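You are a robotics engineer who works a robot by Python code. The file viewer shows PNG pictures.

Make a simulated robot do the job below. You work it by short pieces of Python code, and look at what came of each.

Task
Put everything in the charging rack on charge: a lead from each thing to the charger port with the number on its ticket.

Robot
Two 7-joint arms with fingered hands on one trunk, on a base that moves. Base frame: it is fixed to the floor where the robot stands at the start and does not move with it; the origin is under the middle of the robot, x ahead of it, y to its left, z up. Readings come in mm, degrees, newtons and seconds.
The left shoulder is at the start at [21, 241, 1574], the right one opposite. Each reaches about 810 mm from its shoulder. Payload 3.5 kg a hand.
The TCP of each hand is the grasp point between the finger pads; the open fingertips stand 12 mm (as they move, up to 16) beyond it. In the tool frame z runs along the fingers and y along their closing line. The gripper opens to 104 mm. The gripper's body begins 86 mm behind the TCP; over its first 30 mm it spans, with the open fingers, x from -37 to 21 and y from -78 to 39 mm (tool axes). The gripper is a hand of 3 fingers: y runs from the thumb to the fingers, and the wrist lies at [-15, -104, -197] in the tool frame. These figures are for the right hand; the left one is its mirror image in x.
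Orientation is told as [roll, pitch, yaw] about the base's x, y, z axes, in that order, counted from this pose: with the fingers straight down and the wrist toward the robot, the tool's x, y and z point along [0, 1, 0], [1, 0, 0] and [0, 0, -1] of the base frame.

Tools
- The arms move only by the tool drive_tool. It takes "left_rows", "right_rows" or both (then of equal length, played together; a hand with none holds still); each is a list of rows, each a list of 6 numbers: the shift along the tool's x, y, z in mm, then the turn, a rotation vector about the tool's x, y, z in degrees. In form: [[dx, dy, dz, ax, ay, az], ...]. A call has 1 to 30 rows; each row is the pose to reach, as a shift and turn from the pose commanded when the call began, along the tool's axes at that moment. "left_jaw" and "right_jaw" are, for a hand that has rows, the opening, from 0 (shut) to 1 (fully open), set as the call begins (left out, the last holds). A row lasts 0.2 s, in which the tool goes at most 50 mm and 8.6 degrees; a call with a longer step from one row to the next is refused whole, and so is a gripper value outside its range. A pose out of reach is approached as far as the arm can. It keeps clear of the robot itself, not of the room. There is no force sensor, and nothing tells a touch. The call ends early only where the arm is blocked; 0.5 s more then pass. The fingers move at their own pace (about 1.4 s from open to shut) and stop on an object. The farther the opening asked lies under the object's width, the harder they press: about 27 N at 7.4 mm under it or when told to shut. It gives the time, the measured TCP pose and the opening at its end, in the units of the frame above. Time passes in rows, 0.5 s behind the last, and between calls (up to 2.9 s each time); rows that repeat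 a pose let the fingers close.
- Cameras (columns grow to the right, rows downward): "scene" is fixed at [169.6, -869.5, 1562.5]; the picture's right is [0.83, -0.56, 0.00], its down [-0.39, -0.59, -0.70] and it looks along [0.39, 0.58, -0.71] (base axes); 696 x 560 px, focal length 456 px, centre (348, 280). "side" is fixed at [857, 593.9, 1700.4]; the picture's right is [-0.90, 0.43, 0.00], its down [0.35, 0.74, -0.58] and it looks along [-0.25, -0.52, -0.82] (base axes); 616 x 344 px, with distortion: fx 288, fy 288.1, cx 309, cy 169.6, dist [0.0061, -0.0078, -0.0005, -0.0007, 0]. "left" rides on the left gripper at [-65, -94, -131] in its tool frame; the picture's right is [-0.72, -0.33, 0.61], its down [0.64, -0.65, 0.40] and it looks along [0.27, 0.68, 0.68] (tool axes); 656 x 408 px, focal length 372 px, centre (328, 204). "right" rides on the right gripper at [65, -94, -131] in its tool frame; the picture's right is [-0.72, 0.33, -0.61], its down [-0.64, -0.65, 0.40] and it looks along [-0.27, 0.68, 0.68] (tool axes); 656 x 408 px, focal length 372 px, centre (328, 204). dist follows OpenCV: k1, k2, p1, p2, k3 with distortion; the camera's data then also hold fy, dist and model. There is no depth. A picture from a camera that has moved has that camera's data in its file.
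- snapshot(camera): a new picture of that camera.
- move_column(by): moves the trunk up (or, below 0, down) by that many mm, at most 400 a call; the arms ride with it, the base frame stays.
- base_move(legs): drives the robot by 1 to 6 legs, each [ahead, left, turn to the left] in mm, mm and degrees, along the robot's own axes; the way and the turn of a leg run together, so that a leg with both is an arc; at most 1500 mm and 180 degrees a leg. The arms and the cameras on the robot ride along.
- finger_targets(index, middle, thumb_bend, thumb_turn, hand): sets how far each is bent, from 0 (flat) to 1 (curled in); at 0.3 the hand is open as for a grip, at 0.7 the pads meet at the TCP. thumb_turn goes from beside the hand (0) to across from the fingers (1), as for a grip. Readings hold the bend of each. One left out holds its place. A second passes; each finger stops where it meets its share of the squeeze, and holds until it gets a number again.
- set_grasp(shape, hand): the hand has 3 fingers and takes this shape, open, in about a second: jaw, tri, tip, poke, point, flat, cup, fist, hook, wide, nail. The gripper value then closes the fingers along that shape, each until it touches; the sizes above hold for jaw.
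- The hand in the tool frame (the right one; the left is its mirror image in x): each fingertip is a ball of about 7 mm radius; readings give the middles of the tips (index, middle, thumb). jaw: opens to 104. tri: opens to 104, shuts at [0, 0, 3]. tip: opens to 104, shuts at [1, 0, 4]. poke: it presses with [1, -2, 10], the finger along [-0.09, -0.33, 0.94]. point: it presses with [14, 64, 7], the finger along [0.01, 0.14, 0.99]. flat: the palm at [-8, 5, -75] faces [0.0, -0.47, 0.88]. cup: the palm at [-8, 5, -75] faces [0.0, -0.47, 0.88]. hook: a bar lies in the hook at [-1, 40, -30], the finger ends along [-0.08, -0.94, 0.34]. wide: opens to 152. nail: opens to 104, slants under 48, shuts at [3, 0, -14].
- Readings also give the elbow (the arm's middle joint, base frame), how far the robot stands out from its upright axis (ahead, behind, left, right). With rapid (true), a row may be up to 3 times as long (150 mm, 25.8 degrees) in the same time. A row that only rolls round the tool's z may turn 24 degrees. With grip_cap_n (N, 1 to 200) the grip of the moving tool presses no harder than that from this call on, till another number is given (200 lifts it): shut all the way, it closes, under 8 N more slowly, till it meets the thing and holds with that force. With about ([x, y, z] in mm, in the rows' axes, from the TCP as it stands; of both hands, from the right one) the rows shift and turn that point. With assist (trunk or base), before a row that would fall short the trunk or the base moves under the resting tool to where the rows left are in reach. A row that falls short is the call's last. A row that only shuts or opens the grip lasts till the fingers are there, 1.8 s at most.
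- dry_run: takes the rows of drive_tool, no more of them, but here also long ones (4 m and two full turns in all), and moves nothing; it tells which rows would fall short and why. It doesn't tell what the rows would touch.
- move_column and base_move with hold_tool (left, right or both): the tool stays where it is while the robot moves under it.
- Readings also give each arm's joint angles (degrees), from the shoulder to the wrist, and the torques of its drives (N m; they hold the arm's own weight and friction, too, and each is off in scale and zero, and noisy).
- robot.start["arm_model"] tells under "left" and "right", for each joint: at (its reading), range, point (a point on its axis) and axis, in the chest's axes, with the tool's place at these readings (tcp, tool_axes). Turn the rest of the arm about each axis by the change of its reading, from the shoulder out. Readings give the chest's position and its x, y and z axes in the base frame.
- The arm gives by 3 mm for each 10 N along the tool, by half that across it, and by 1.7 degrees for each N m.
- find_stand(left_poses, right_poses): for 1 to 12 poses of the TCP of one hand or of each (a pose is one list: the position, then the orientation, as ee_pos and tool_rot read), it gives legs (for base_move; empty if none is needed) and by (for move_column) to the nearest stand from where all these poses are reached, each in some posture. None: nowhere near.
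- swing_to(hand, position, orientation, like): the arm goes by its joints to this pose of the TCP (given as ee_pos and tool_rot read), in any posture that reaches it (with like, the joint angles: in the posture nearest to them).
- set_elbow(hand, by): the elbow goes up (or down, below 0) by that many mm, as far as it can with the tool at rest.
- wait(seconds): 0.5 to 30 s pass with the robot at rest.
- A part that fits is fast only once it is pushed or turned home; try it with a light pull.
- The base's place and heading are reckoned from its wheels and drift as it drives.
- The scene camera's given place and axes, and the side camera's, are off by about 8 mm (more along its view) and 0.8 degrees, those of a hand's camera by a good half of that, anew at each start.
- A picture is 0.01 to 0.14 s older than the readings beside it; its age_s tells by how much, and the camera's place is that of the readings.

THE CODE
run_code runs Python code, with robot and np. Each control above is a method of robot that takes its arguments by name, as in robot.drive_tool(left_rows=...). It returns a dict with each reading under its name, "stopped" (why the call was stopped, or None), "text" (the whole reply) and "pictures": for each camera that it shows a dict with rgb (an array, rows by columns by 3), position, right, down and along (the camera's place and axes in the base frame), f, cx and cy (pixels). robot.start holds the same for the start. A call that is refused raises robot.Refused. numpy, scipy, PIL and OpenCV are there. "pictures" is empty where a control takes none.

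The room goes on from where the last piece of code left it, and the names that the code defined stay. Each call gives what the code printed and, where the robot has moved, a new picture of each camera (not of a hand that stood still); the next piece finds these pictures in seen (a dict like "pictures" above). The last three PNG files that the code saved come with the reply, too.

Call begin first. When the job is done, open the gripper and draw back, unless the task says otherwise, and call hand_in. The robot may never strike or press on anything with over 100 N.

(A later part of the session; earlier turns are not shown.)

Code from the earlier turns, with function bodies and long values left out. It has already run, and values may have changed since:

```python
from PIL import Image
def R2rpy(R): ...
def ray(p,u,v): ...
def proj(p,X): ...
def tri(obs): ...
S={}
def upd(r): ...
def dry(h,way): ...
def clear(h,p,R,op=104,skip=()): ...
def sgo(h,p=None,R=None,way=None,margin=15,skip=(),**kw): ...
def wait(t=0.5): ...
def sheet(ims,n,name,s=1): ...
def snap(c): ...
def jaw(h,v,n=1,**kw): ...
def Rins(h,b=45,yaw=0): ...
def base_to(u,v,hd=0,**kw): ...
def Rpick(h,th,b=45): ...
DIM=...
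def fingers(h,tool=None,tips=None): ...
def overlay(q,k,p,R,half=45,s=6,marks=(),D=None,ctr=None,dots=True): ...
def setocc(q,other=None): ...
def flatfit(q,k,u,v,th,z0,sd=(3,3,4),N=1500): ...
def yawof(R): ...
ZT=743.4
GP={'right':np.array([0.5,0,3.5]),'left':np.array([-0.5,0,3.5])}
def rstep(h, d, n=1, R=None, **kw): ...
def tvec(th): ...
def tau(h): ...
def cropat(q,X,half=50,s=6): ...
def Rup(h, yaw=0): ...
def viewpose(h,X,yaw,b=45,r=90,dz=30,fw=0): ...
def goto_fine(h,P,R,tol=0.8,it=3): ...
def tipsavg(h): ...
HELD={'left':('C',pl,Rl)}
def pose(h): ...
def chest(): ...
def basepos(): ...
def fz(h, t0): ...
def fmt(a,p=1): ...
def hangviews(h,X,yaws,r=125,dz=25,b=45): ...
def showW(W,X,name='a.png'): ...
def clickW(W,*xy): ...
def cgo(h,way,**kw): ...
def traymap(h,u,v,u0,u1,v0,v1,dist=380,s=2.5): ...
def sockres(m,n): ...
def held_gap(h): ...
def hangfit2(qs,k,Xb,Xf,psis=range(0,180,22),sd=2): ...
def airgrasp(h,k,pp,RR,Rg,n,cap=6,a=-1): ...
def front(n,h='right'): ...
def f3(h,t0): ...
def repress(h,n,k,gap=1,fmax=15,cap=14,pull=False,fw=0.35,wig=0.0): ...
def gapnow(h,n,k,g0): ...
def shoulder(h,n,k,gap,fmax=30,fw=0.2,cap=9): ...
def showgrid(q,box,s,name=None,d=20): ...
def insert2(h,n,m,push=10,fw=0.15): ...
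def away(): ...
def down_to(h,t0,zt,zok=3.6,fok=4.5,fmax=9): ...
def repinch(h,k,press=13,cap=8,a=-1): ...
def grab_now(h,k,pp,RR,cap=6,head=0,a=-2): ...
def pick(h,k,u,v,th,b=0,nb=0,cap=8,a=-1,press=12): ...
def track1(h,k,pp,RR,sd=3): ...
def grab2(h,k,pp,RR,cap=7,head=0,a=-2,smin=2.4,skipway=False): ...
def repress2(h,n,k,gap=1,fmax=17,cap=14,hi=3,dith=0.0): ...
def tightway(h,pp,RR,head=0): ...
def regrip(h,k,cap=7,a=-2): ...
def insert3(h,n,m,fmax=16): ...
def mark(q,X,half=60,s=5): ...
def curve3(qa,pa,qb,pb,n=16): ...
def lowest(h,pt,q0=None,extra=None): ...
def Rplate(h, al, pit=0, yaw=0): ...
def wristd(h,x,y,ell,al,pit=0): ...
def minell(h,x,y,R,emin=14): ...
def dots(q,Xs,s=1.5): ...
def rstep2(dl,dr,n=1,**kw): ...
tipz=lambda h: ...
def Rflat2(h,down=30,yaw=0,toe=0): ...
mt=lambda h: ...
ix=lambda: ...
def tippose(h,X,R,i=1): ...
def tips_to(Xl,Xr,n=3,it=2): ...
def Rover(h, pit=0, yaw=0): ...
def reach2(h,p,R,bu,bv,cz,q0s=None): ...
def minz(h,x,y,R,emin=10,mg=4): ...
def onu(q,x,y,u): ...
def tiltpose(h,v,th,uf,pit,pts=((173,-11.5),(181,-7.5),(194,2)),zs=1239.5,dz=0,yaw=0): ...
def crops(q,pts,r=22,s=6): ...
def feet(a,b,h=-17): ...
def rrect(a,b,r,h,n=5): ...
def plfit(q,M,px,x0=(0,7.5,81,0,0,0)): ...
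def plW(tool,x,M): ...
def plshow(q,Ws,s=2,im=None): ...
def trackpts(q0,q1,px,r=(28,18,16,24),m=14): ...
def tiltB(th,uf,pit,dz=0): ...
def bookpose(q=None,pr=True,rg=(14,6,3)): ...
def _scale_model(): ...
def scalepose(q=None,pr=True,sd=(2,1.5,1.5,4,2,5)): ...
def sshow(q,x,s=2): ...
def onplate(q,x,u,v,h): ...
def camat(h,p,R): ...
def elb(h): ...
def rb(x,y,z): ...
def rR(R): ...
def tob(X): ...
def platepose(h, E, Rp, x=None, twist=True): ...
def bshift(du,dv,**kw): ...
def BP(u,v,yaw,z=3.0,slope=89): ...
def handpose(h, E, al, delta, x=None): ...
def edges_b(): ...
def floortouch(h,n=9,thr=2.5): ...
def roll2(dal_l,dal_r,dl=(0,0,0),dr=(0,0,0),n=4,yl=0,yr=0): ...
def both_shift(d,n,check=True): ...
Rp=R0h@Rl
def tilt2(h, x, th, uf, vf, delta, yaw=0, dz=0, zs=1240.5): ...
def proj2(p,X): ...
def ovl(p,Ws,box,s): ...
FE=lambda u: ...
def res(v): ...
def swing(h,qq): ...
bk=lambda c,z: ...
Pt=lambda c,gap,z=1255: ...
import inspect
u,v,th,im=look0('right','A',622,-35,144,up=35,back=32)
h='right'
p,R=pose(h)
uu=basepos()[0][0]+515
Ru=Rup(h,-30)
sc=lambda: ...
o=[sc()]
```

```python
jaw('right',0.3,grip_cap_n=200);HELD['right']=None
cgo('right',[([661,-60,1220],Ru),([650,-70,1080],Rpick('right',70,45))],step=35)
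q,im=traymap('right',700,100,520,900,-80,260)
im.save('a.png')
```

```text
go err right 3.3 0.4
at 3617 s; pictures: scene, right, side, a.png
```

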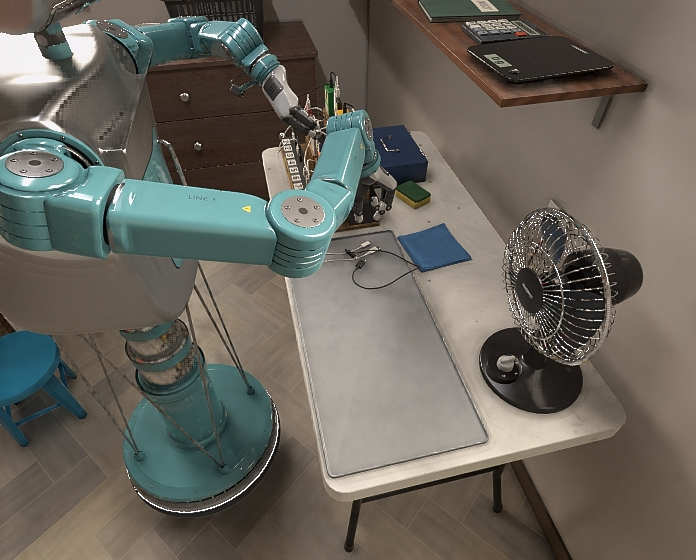

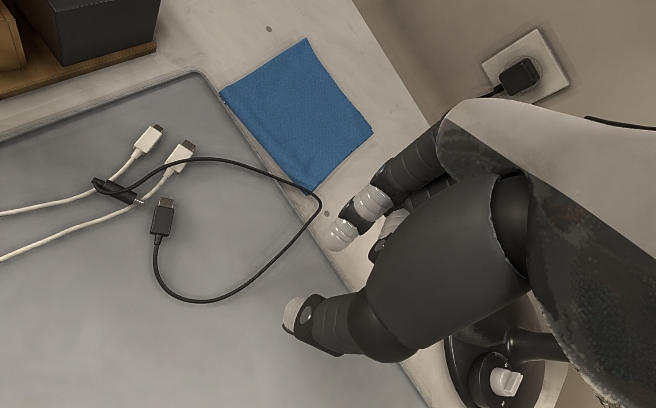

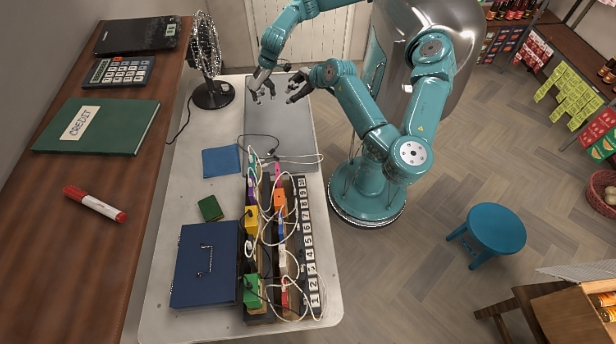

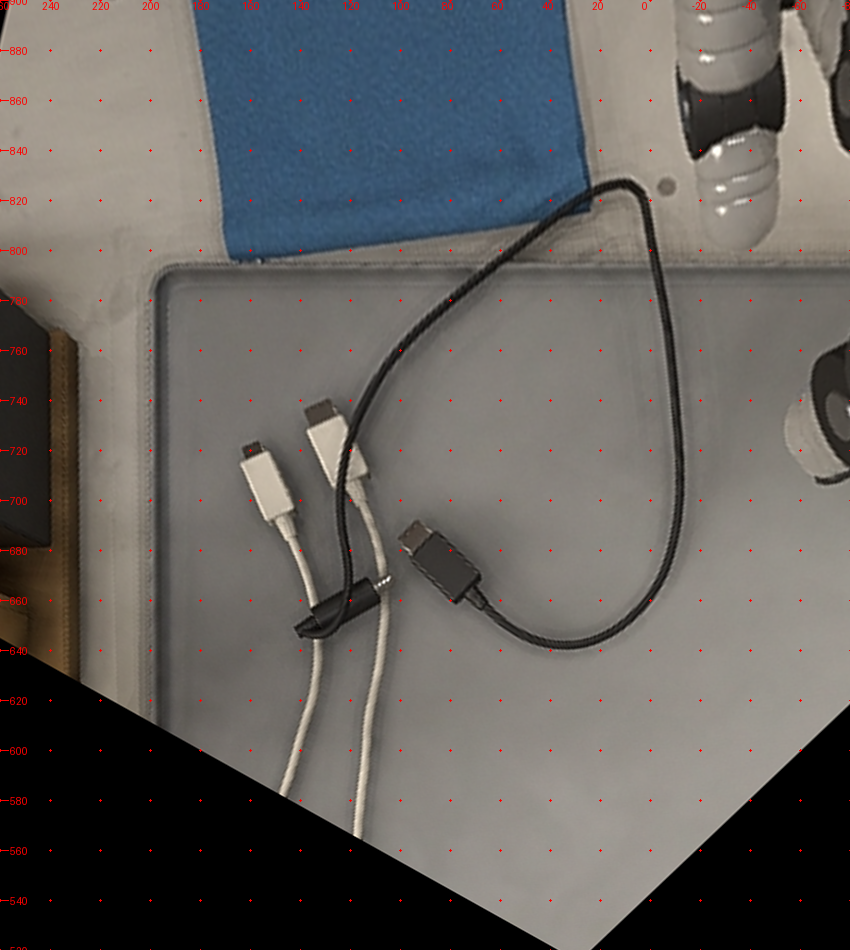

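```python
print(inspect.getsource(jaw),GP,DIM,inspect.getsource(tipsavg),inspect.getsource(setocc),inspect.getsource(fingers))
print('tip',S['right_opening'],S['right_fingertips'])
upd(robot.set_grasp(shape='nail',hand='right'));o=[]
for op in (40,26,16,8):
    jaw('right',op/104,n=4);print(op,S['right_opening'],S['right_fingertips'],S['right_bend']);q=snap('right');o.append(Image.fromarray(q['rgb']).crop((250,150,450,370)).resize((400,440),Image.BICUBIC))
sheet(o,4,'a.png')
```

```text
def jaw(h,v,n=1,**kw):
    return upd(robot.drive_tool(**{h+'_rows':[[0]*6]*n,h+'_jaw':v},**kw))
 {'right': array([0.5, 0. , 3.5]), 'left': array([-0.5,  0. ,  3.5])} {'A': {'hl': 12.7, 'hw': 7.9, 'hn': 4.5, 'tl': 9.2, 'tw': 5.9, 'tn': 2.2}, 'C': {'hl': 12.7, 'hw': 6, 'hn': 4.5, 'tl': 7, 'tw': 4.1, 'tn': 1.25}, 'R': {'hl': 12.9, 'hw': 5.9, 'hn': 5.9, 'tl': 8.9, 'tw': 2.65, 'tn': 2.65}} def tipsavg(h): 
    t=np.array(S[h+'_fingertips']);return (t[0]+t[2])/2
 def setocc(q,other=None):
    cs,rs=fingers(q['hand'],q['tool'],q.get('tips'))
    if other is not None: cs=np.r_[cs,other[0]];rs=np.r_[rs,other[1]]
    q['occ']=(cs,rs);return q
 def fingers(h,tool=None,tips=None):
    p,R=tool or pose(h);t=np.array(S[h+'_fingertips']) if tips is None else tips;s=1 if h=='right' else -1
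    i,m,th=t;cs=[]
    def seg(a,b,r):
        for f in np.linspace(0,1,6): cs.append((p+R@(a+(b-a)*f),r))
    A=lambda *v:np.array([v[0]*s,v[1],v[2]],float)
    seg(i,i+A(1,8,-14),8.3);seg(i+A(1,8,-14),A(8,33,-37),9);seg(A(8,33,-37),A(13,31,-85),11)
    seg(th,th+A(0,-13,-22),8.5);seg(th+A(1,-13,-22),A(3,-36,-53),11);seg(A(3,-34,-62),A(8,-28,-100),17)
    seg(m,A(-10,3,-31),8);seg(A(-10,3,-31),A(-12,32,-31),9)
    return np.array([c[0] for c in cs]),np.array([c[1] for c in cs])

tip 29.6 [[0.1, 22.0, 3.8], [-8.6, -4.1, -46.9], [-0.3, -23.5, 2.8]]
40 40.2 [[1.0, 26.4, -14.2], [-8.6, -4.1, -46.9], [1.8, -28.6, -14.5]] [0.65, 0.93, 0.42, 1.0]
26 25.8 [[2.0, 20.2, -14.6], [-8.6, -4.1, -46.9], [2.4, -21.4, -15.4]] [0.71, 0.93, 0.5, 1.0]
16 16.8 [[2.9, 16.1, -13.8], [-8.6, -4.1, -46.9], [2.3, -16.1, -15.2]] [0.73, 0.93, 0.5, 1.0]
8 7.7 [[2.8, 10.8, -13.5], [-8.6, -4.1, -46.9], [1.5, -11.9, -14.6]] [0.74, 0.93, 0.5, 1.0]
at 3625 s; pictures: scene, right, side, a.png
```

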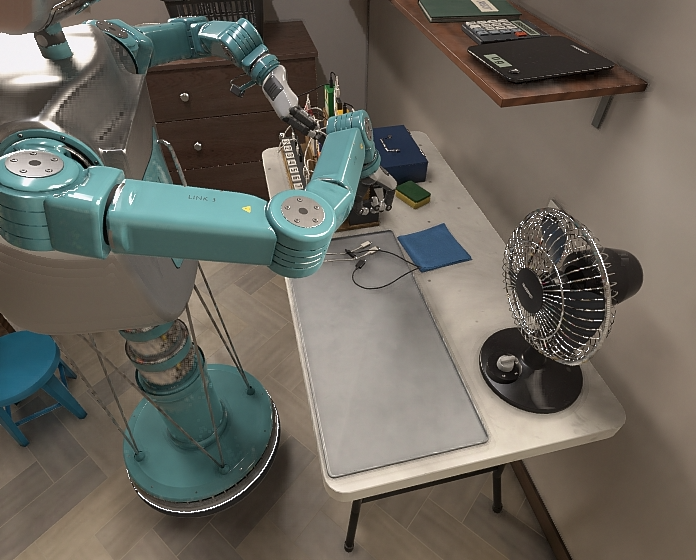

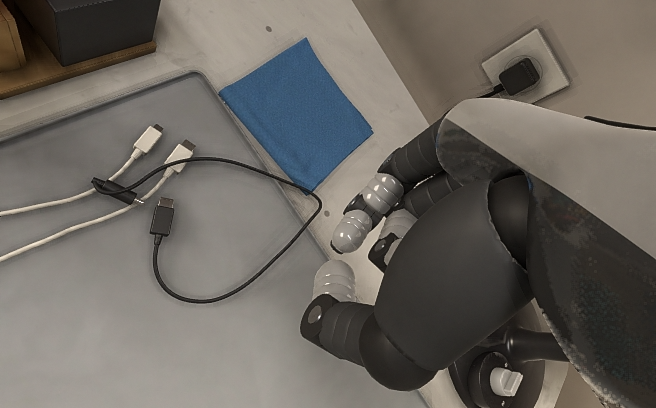

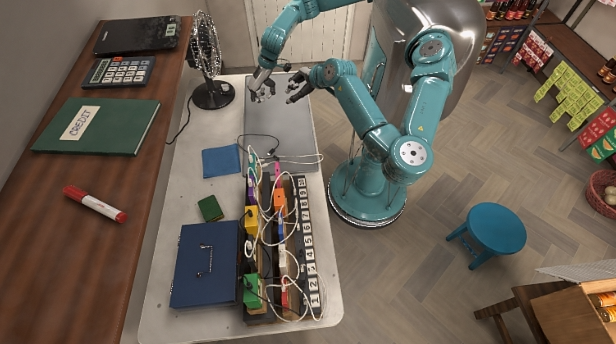

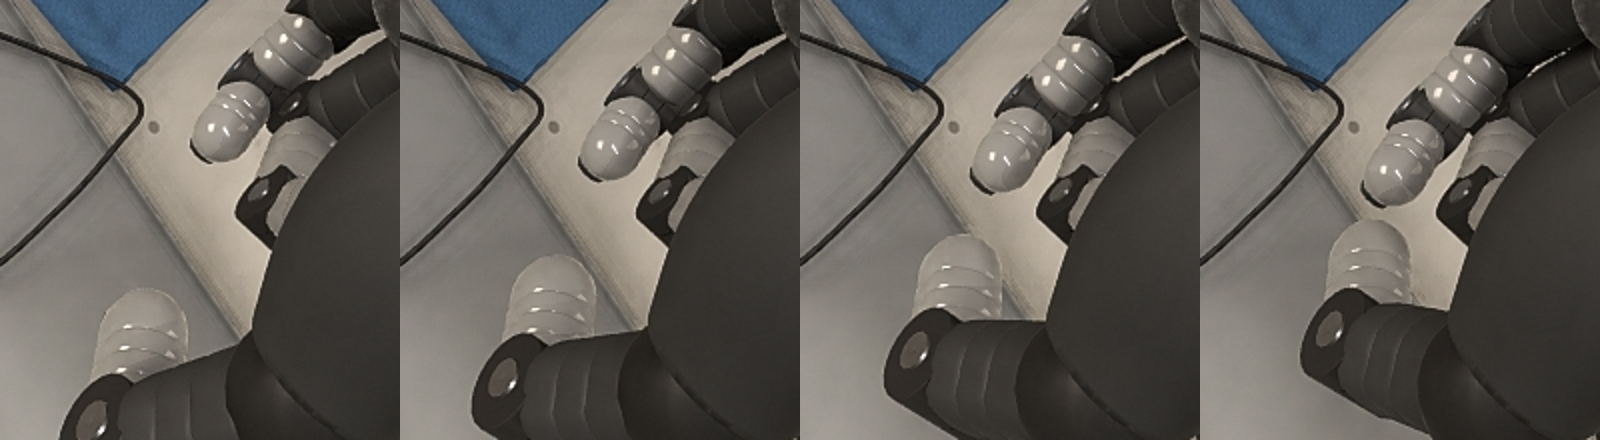

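```python
GN={'right':np.array([2.3,-0.4,-14.7]),'left':np.array([-2.3,-0.4,-14.7])}
def nlook(h,k,u,v,th,back=30,up=28,sd=(3,3,5),Rh=None):
    R=Rpick(h,th,0) if Rh is None else Rh;P=np.array([u,v,ZT+7])-R@GN[h]-back*tvec(th)+[0,0,up]
    sgo(h,P,R,margin=8,skip=('table',),step=30);wait();q=setocc(snap(h))
    p,Rp,s_,inf=flatfit(q,k,u,v,th,ZT,sd,N=3000);print('plug',p,round(yawof(Rp),1),round(s_,2),inf['rms'],inf['n'])
    return q,p,Rp
jaw('right',26/104,n=2)
R=Rpick('right',44,0);print(dry('right',[([650,60,850],R),([674,81,733],R)])[:200],clear('right',np.array([674,81,735.]),R,26,('table',)))
cgo('right',[([650,55,850],R)],step=30)
q,p,Rp=nlook('right','A',674,81,44,back=30,up=40,sd=(4,4,6));overlay(q,'A',p,Rp,70,4).save('a.png');print(elb('right'))
```

```text
right hand would fall short: row 1, 2 (row 1: the arm would meet the other arm; short by 41.0 mm and 21.0 degrees; the last pose is in reach with the trunk moved by -250.0 mm; with assist the robot lo (36.8, 'front')
Traceback (most recent call last):
  File "code441", line 9, in <module>
    cgo('right',[([650,55,850],R)],step=30)
    ~~~^^^^^^^^^^^^^^^^^^^^^^^^^^^^^^^^^^^^
  File "code87", line 6, in cgo
    way=[(np.array(p,float),R) for p,R in way];chk(h,way);return sgo(h,way=way,**kw)
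                                               ~~~^^^^^^^
  File "code87", line 4, in chk
    if 'every row is in reach' not in t: raise Exception(t.split('\n')[0])
                                         ^^^^^^^^^^^^^^^^^^^^^^^^^^^^^^^^^
Exception: right hand would fall short: row 1 (row 1: the arm would meet the other arm; short by 35.0 mm and 18.0 degrees; another posture of the arm reaches the last pose; with assist the robot looks for a place from which the rows are in reach)
at 3626 s; pictures: scene, right, side
```

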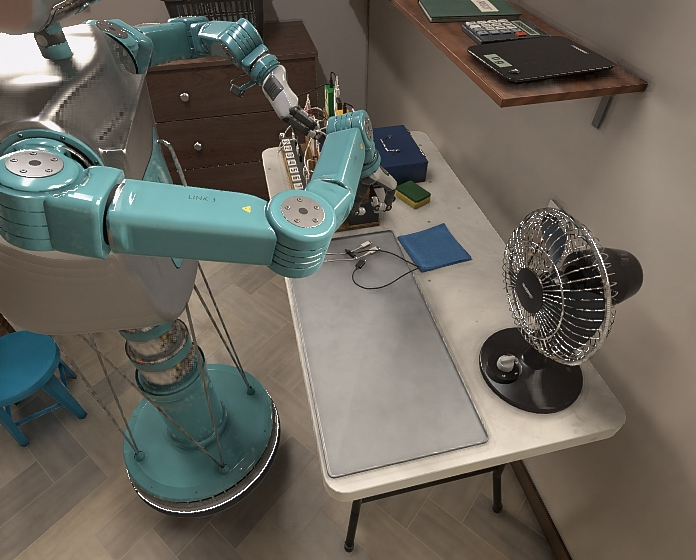

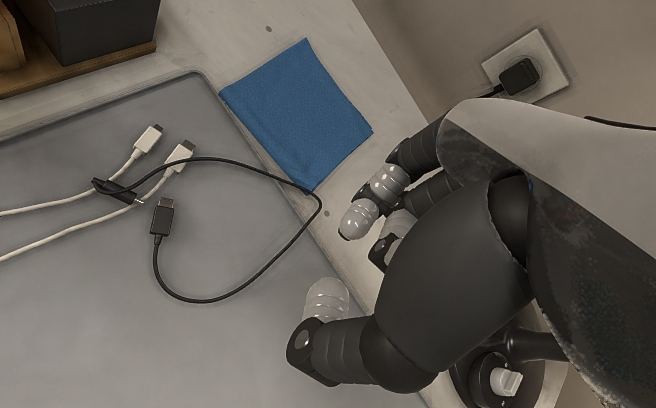

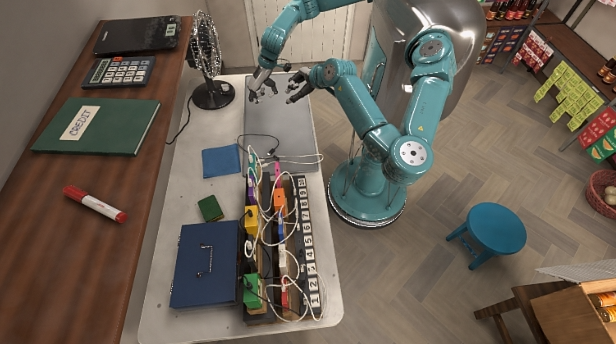

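```python
cgo('left',[([560,300,1180],Rins('left'))],step=35)
p,R0_=pose('right');cgo('right',[(p+[-10,-90,0],R0_)],step=35)
base_to(150,90);print(basepos(),pose('right')[0],pose('left')[0])
R=Rpick('right',44,0);print(dry('right',[([650,60,850],R),([674,81,730],R)])[:400])
```

```text
(array([149.7,  90.4]), -1.130339464313245) [664.3   4.  961.8] [ 563.8  390.6 1181.7]
right hand would fall short: row 2 (row 2: joint 2 at its end (1 is at the shoulder); short by 6.0 mm and 0.0 degrees; the last pose is in reach with the trunk moved by -100.0 mm; with assist the robot looks for a place from which the rows are in reach)
right fingertips at the last pose, as now bent (base frame): [[616.0, -262.0, 744.0], [599.0, -242.0, 778.0], [605.0, -222.0, 746.0]]
at 3630 s; pictures: scene, right, left, side
```

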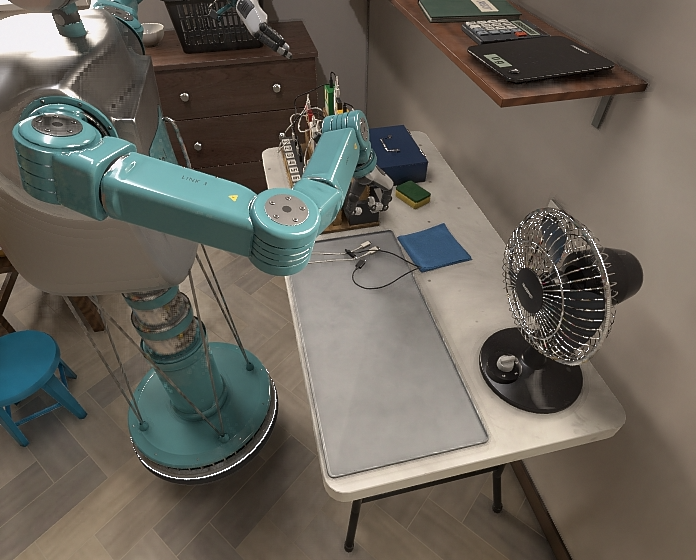

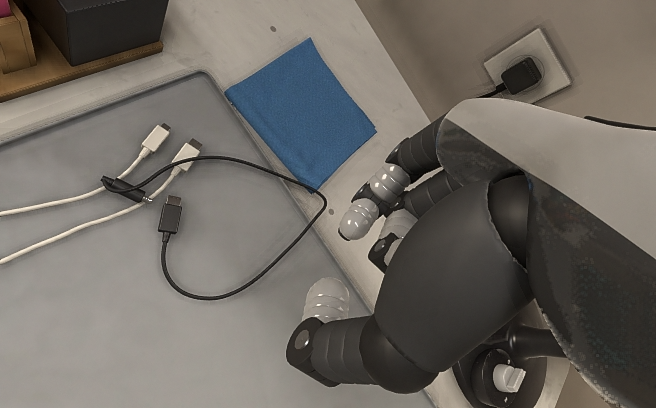

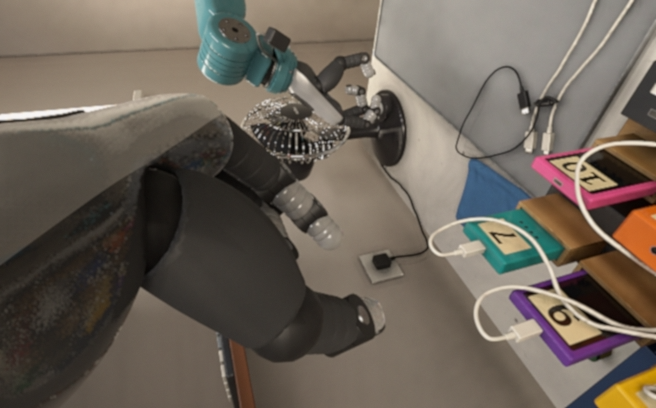

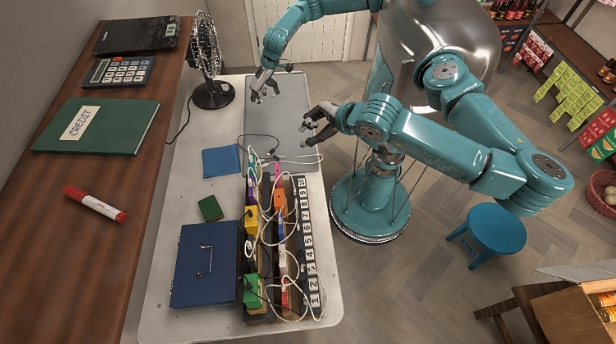

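```python
p,R0_=pose('right');cgo('right',[(p+[-10,-60,50],R0_)],step=35);cgo('left',[(pose('left')[0]+[-10,0,40],Rins('left'))],step=35)
upd(robot.move_column(by=-50));base_to(150,150);print(basepos(),chest()[0],pose('right')[0],pose('left')[0])
R=Rpick('right',44,0);print(dry('right',[([650,60,850],R),([674,81,725],R)])[:400])
```

```text
(array([153.4, 149.2]), 0.16966053568675576) [ 200.9  148.8 1203.6] [655.1  13.7 961.2] [ 548.1  457.7 1170.7]
every row is in reach
right fingertips at the last pose, as now bent (base frame): [[616.0, -264.0, 739.0], [599.0, -244.0, 773.0], [605.0, -225.0, 741.0]]
at 3635 s; pictures: scene, right, left, side
```

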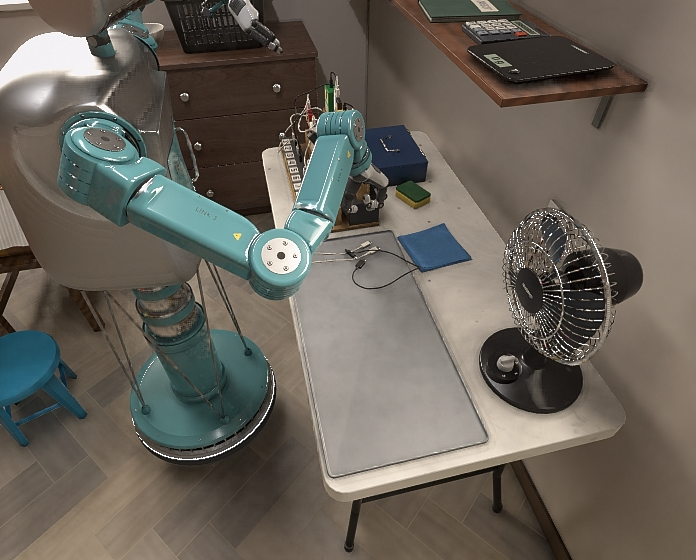

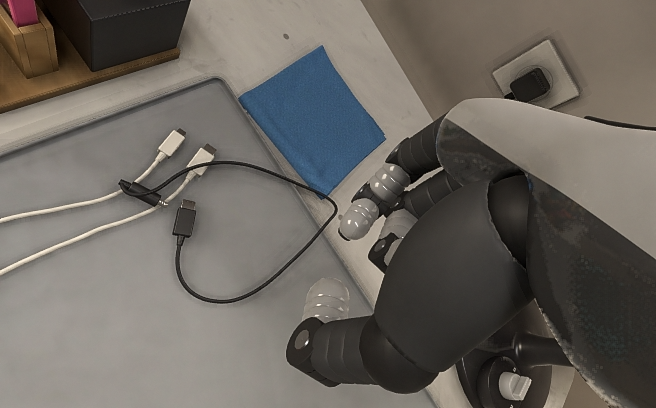

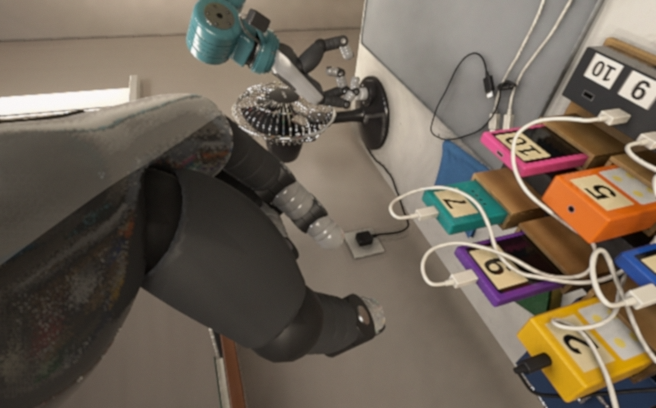

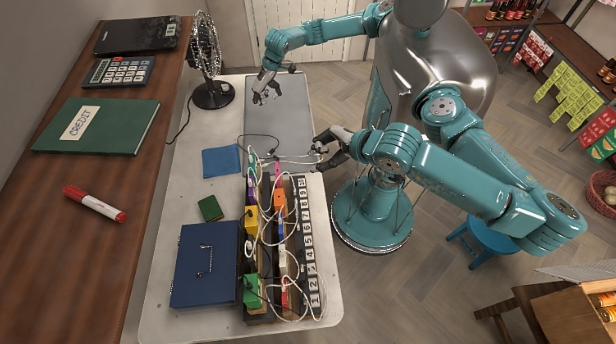

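```python
cgo('right',[([650,50,850],R)],step=30)
q,p,Rp=nlook('right','A',674,81,44,back=30,up=40,sd=(5,5,6));overlay(q,'A',p,Rp,70,4).save('a.png');print(elb('right'))
```

```text
plug [675.2  79.2 747.9] 45.3 3.27 0.31 139
[ 430.2 -118.9  984.6]
at 3639 s; pictures: scene, right, side, a.png
```

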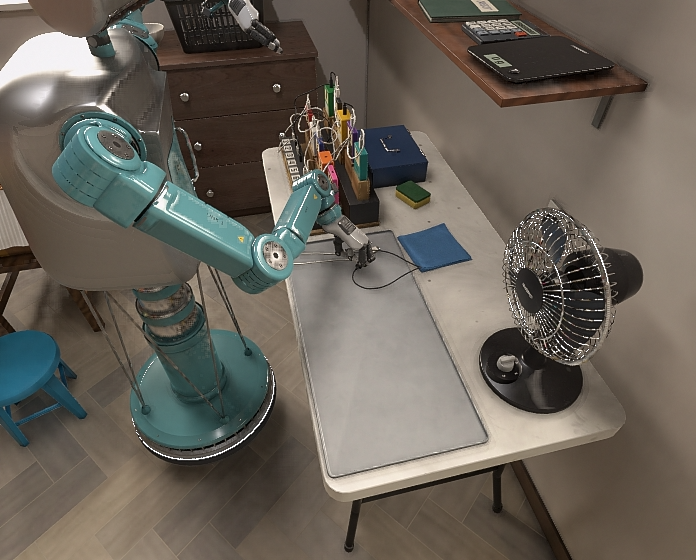

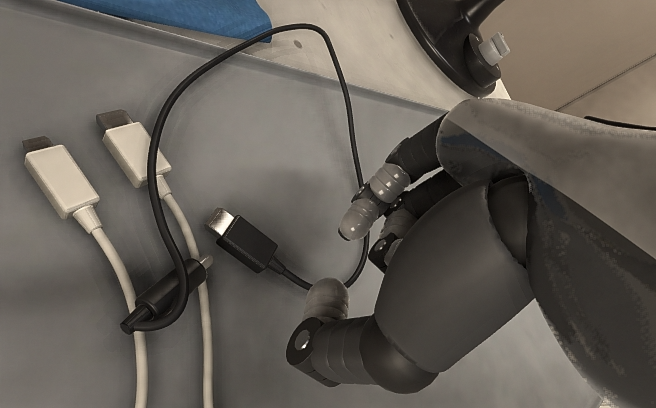

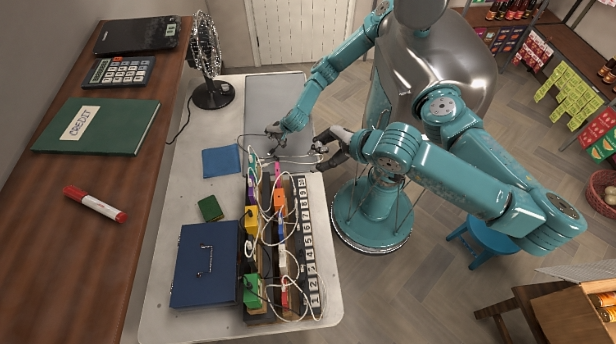

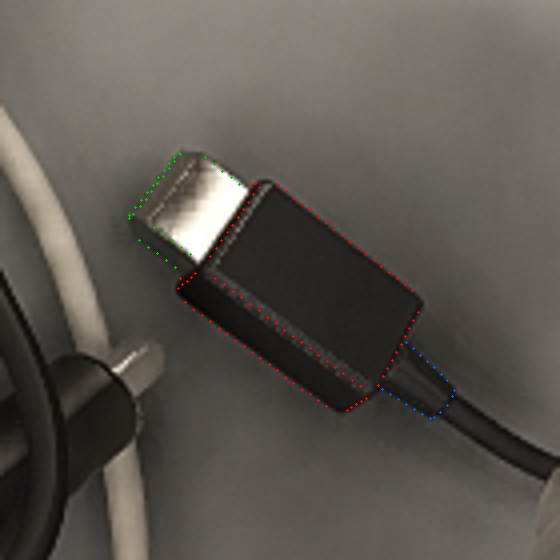

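```python
def npick(h,k,u,v,th,a=-2,cap=5,press=5,extra=10):
    w=2*DIM[k]['hw'];jaw(h,(w+extra)/104,n=2)
    q2,p,Rp=nlook(h,k,u,v,th,back=16,up=18,sd=(1.5,1.5,1.5));o=[overlay(q2,k,p,Rp,50,4)]
    R=Rpick(h,yawof(Rp),0);g=tipsavg(h);g=(g+GN[h])/2;tgt=np.array([p[0],p[1],ZT+7])+a*Rp[:,0]-R@g
    rstep(h,tgt+[0,0,17]-pose(h)[0],2,R);goto_fine(h,tgt+[0,0,10],R,it=1);t0=tau(h)
    down_to(h,t0,tgt[2],-9,99,press);print('at',fmt(pose(h)[0]-tgt),S[h+'_fingertips']);o.append(cropat(snap(h),p,50,4))
    jaw(h,0,n=6,grip_cap_n=cap);print('shut',S[h+'_opening'],S[h+'_fingertips'],round(fz(h,t0),1));o.append(cropat(snap(h),p,50,4))
    rstep(h,[0,0,24],3);wait(.5);print('lifted',S[h+'_opening'],S[h+'_fingertips']);o.append(cropat(snap(h),p+[0,0,24],50,4))
    return o
o=npick('right','A',p[0],p[1],yawof(Rp));sheet(o,4,'a.png')
```

```text
plug [673.9  80.1 747.9] 45.3 2.66 0.3 106
down 8.4:-0 7.2:0 5.9:0 5.8:-0 3.3:-0 3.1:-0 2.1:2 0.5:3 0.6:5 0.5:8
at [-1.2 -0.6 0.5] [[2.0, 20.3, -14.5], [-8.6, -4.1, -46.9], [2.2, -20.8, -15.3]]
shut 12.7 [[3.9, 13.8, -14.5], [-8.2, -3.5, -54.7], [2.8, -15.0, -14.5]] 7.0
lifted 11.9 [[3.9, 13.8, -14.5], [-7.5, -4.4, -56.0], [2.8, -14.2, -14.8]]
at 3651 s; pictures: scene, right, side, a.png
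```

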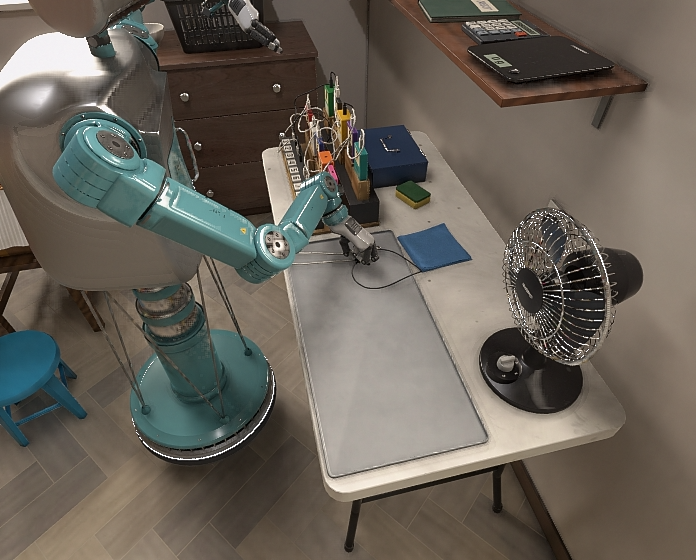

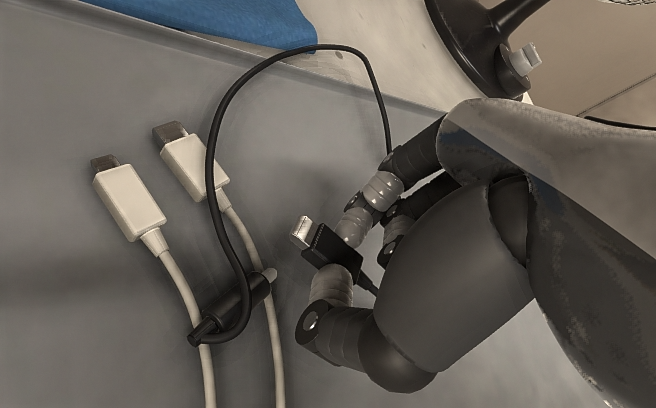

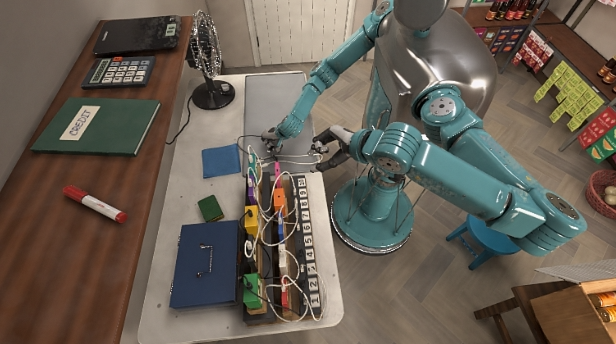

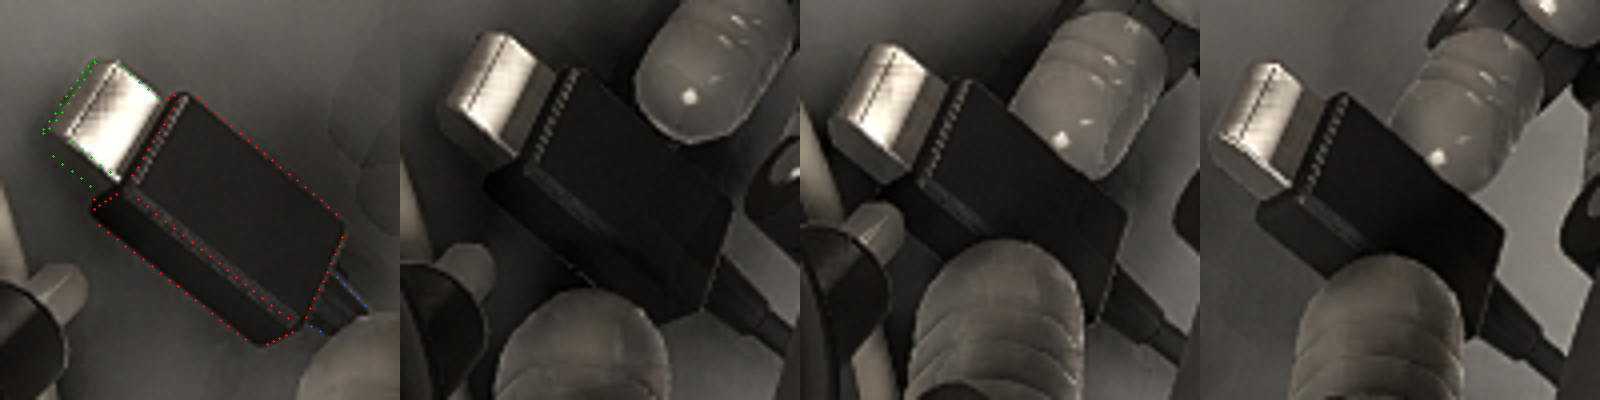

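```python
h='right';q0=snap(h);p,R=pose(h)
cgo(h,[(p+[0,-10,50],R),([660,-40,840],Rpick(h,70,10))],step=15,ang=5,skip=('table',));print(S['right_opening'],S['right_fingertips'])
q1=snap(h);wait(20);q2=snap(h);print(S['right_opening'],S['right_fingertips'])
sheet([Image.fromarray(q['rgb']).crop((275,195,395,315)).resize((480,480),Image.BICUBIC) for q in(q0,q1,q2)],3,'a.png')
```

```text
11.8 [[3.7, 12.4, -13.9], [-7.1, -3.2, -56.5], [2.8, -14.2, -14.8]]
12.0 [[3.2, 12.1, -13.1], [-7.1, -3.2, -56.5], [3.5, -14.7, -15.6]]
at 3673 s; pictures: scene, right, side, a.png
```

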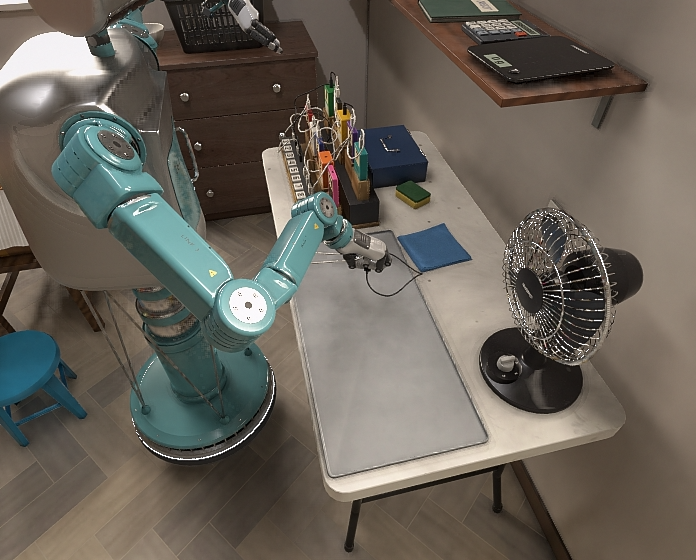

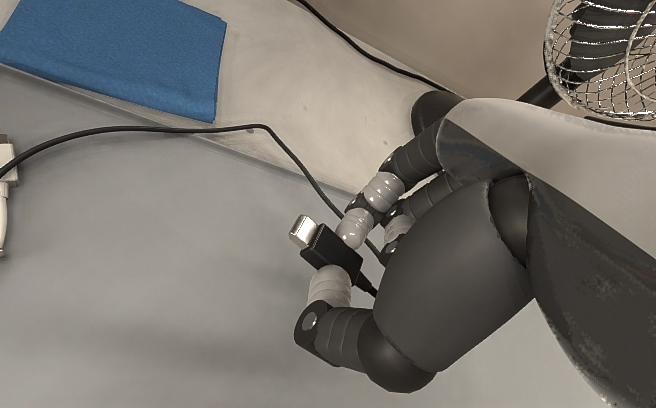

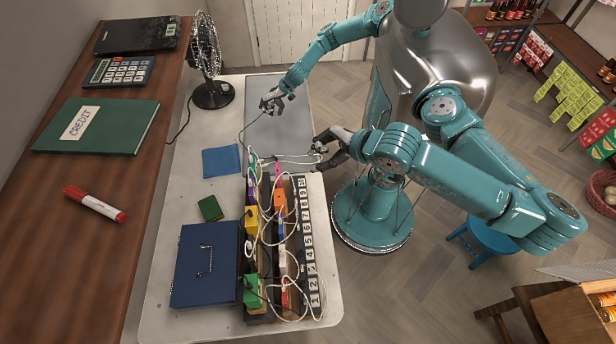

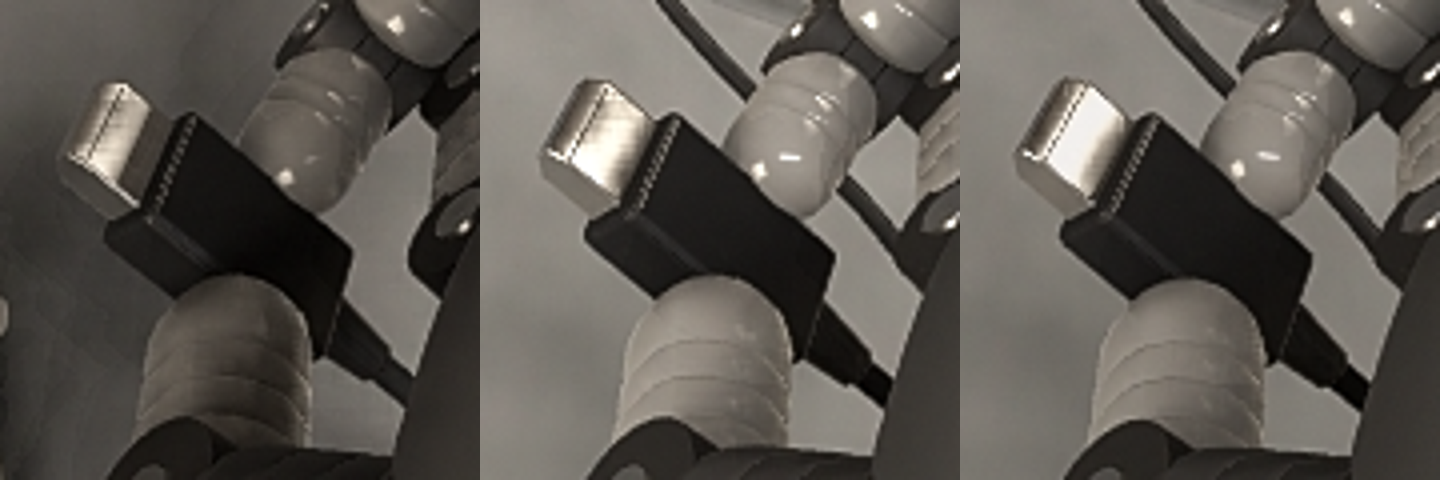

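```python
Ru=Rup('right',-30);uu=665
cgo(h,[([662,-50,930],Rpick(h,75,25))],step=20,ang=6);upd(robot.move_column(by=55))
cgo(h,[([uu,-60,1100],Rpick(h,60,70)),([uu,-60,1200],Ru)],step=20,ang=6);print(S['right_opening'],S['right_fingertips'])
base_to(150,-80,hold_tool='right');print(basepos(),pose(h)[0],S['right_opening'])
cgo(h,[([uu,-60,1330],Ru)],step=18,ang=6);base_to(150,-150);p=pose(h)[0];cgo(h,[([uu,-130,1470],Ru)],step=18,ang=6);wait(2)
print(basepos(),pose(h)[0],S['right_opening'],S['right_fingertips'],chest()[0],pose('left')[0])
q3=snap(h);sheet([Image.fromarray(q['rgb']).crop((275,195,395,315)).resize((480,480),Image.BICUBIC) for q in(q2,q3)],2,'a.png')
```

```text
12.0 [[3.2, 12.1, -13.1], [-7.1, -3.2, -56.5], [2.5, -14.6, -15.6]]
(array([149.2, -81.9]), -0.13033946431324495) [ 667.4  -62.9 1201.5] 11.6
(array([ 155.9, -150.4]), -0.13033946431324495) [ 666.7 -129.5 1470.5] 11.1 [[3.2, 12.1, -13.1], [-7.1, -3.2, -56.5], [3.1, -14.8, -14.6]] [ 187.3 -148.1 1255.6] [ 548.6  160.8 1225.5]
at 3693 s; pictures: scene, right, left, side, a.png
```

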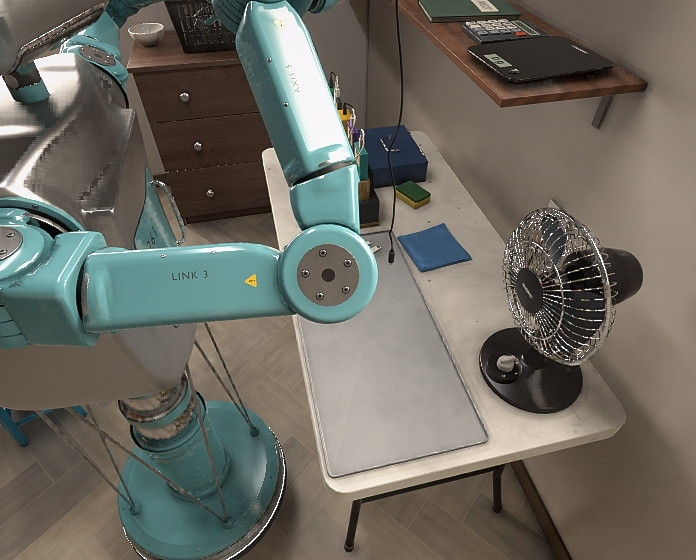

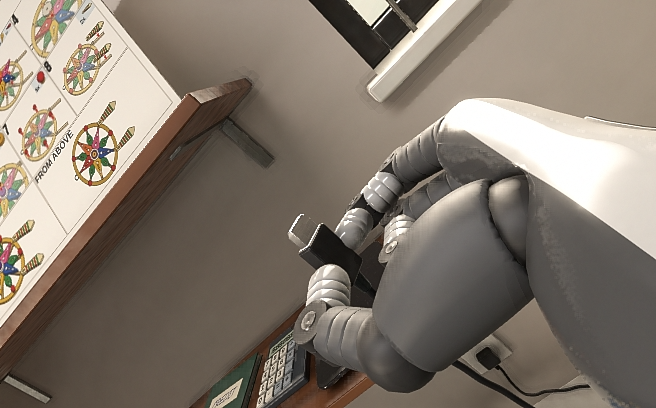

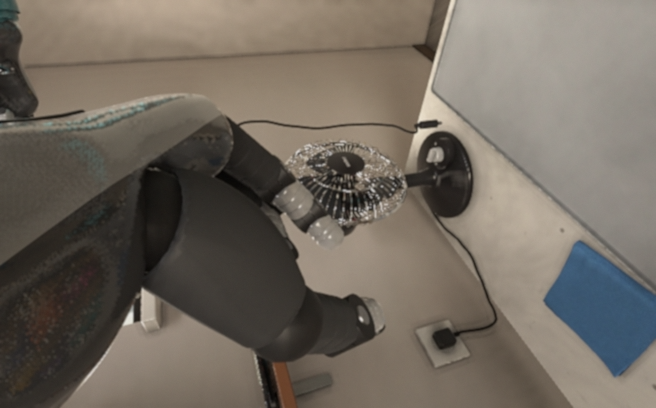

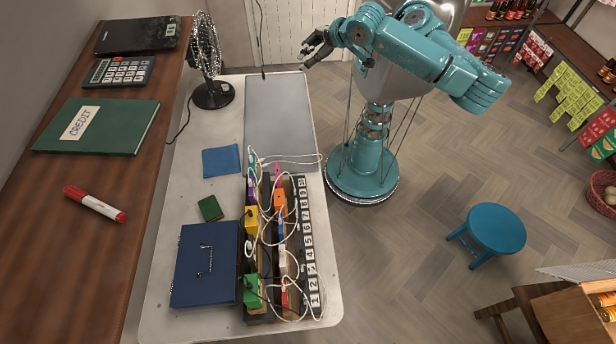

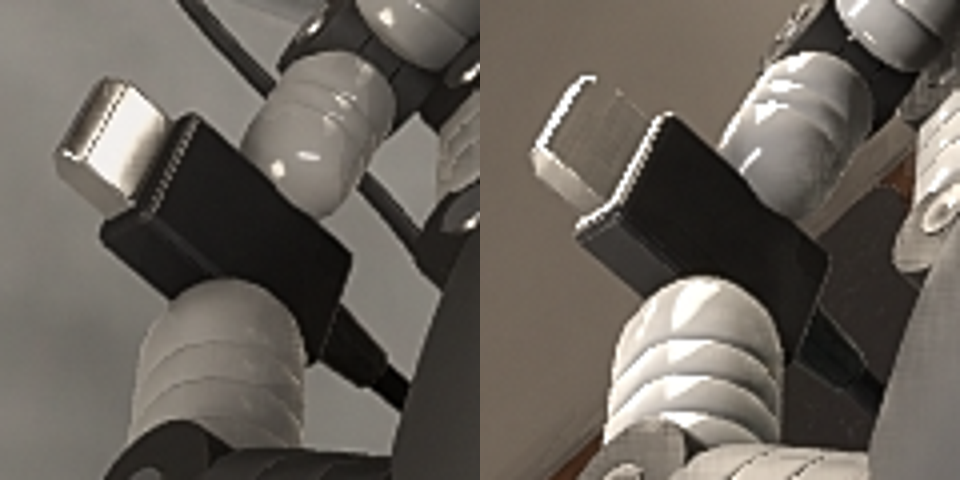

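```python
ql=snap('left');X=pose('right')[0]+[-8,-13,-523]
print(proj(ql,X))
d=ray(ql,428,125);print(d if not isinstance(d,tuple) else d)
```

```text
[442.  106.4]
(array([ 415. ,  251.7, 1274. ]), array([ 0.5, -0.7, -0.5]))
at 3693 s; pictures: none, as the robot has not moved
```

```python
qs_=snap('scene');qd=snap('side')
X,e=tri([(ql,428,125),(qs_,391,256),(qd,263,76)]);print(X,e)
X=np.array([X[0],X[1],X[2]])
jaw('left',0.28,grip_cap_n=200)
Pv,Rv=viewpose('left',X,10,45,125,25)
cgo('left',[([590,90,1080],Rins('left')),(Pv+[-10,30,20],Rv)],step=30)
W=hangviews('left',X,(10,-35));showW(W,X);print(S['right_opening'])
```

```text
[ 690.9 -139.4  964.6] [5.5, 3.9, 2.2]
go err left 3.8 0.4
11.6
at 3701 s; pictures: scene, left, side, a.png
```

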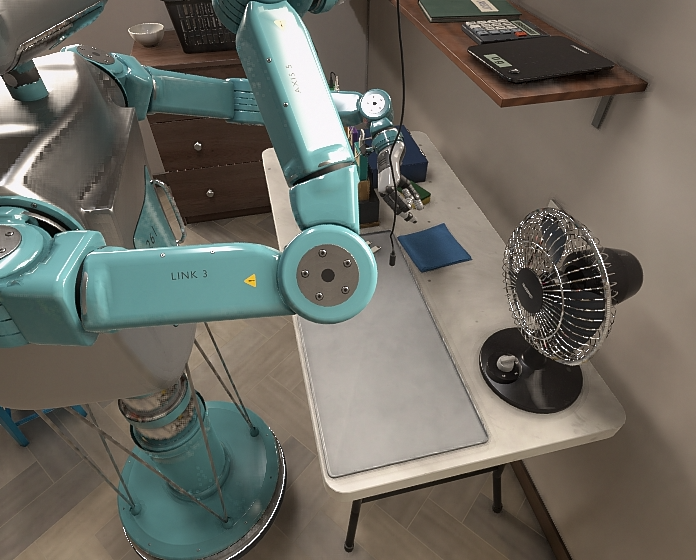

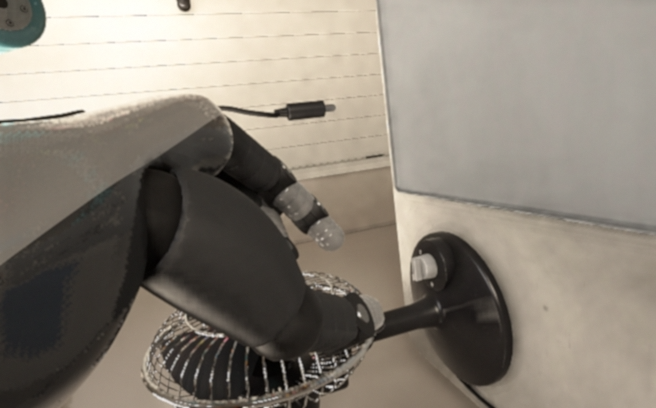

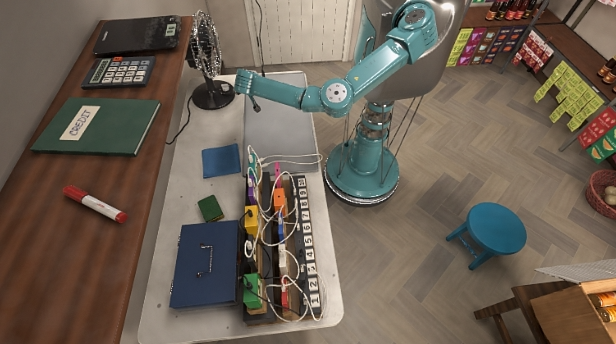

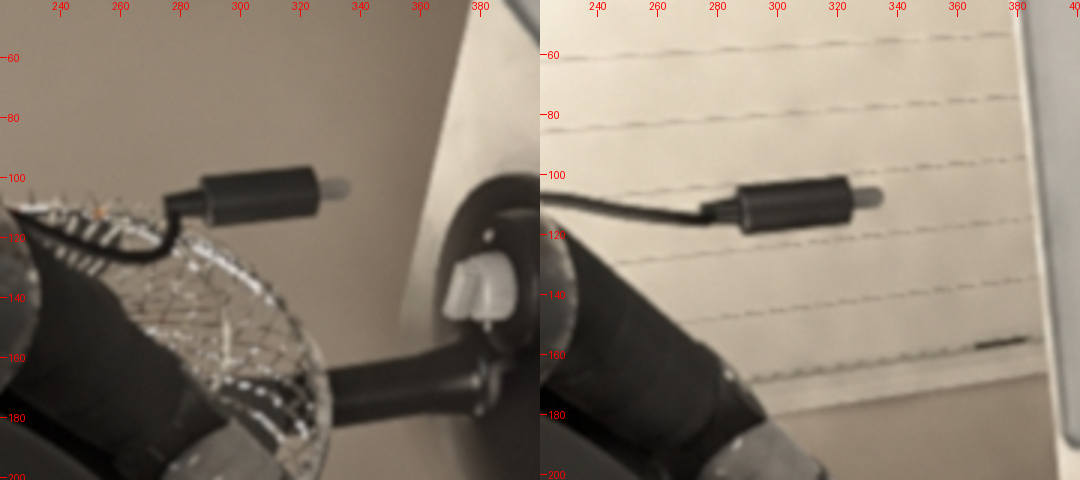

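```python
Xb,e1=clickW(W,(207,202),(744,210));Xf,e2=clickW(W,(316,191),(850,199));print(Xb,e1,Xf,e2,np.linalg.norm(Xf-Xb))
pp,RR=hangfit2(W,'R',Xb,Xf)
sheet([overlay(q,'R',pp,RR,45,5) for q in W],2,'a.png')
way,Rg,n,Pg=tightway('left',pp,RR,0); print(R2rpy(Rg),n,Pg); print(dry('left',way+[(Pg,Rg)])[:300])
```

```text
[ 681.7 -144.   978.9] [0.3, 0.3] [ 681.6 -143.8  953.1] [0.1, 0.1] 25.786110199852022
hang [ 681.7 -144.1  966.8] axis [-0.0, -0.0, -1.0] psi 0.1 [(0, 5.09)] 0.22 [0.1 0.1 0.1 1.3 0.6 0.3]
[  45.1   -0.1 -179.9] [ 0. -1.  0.] [ 681.7 -141.9  969.6]
left hand would fall short: row 2, 3, 4 (row 2: joint 7 at its end (1 is at the shoulder); short by 26.0 mm and 20.0 degrees; the last pose is in reach with the trunk moved by -50.0 mm; with assist the robot looks for a place from which the rows are in reach)
left fingertips at the last pose, as now
at 3701 s; pictures: scene, side, a.png
```

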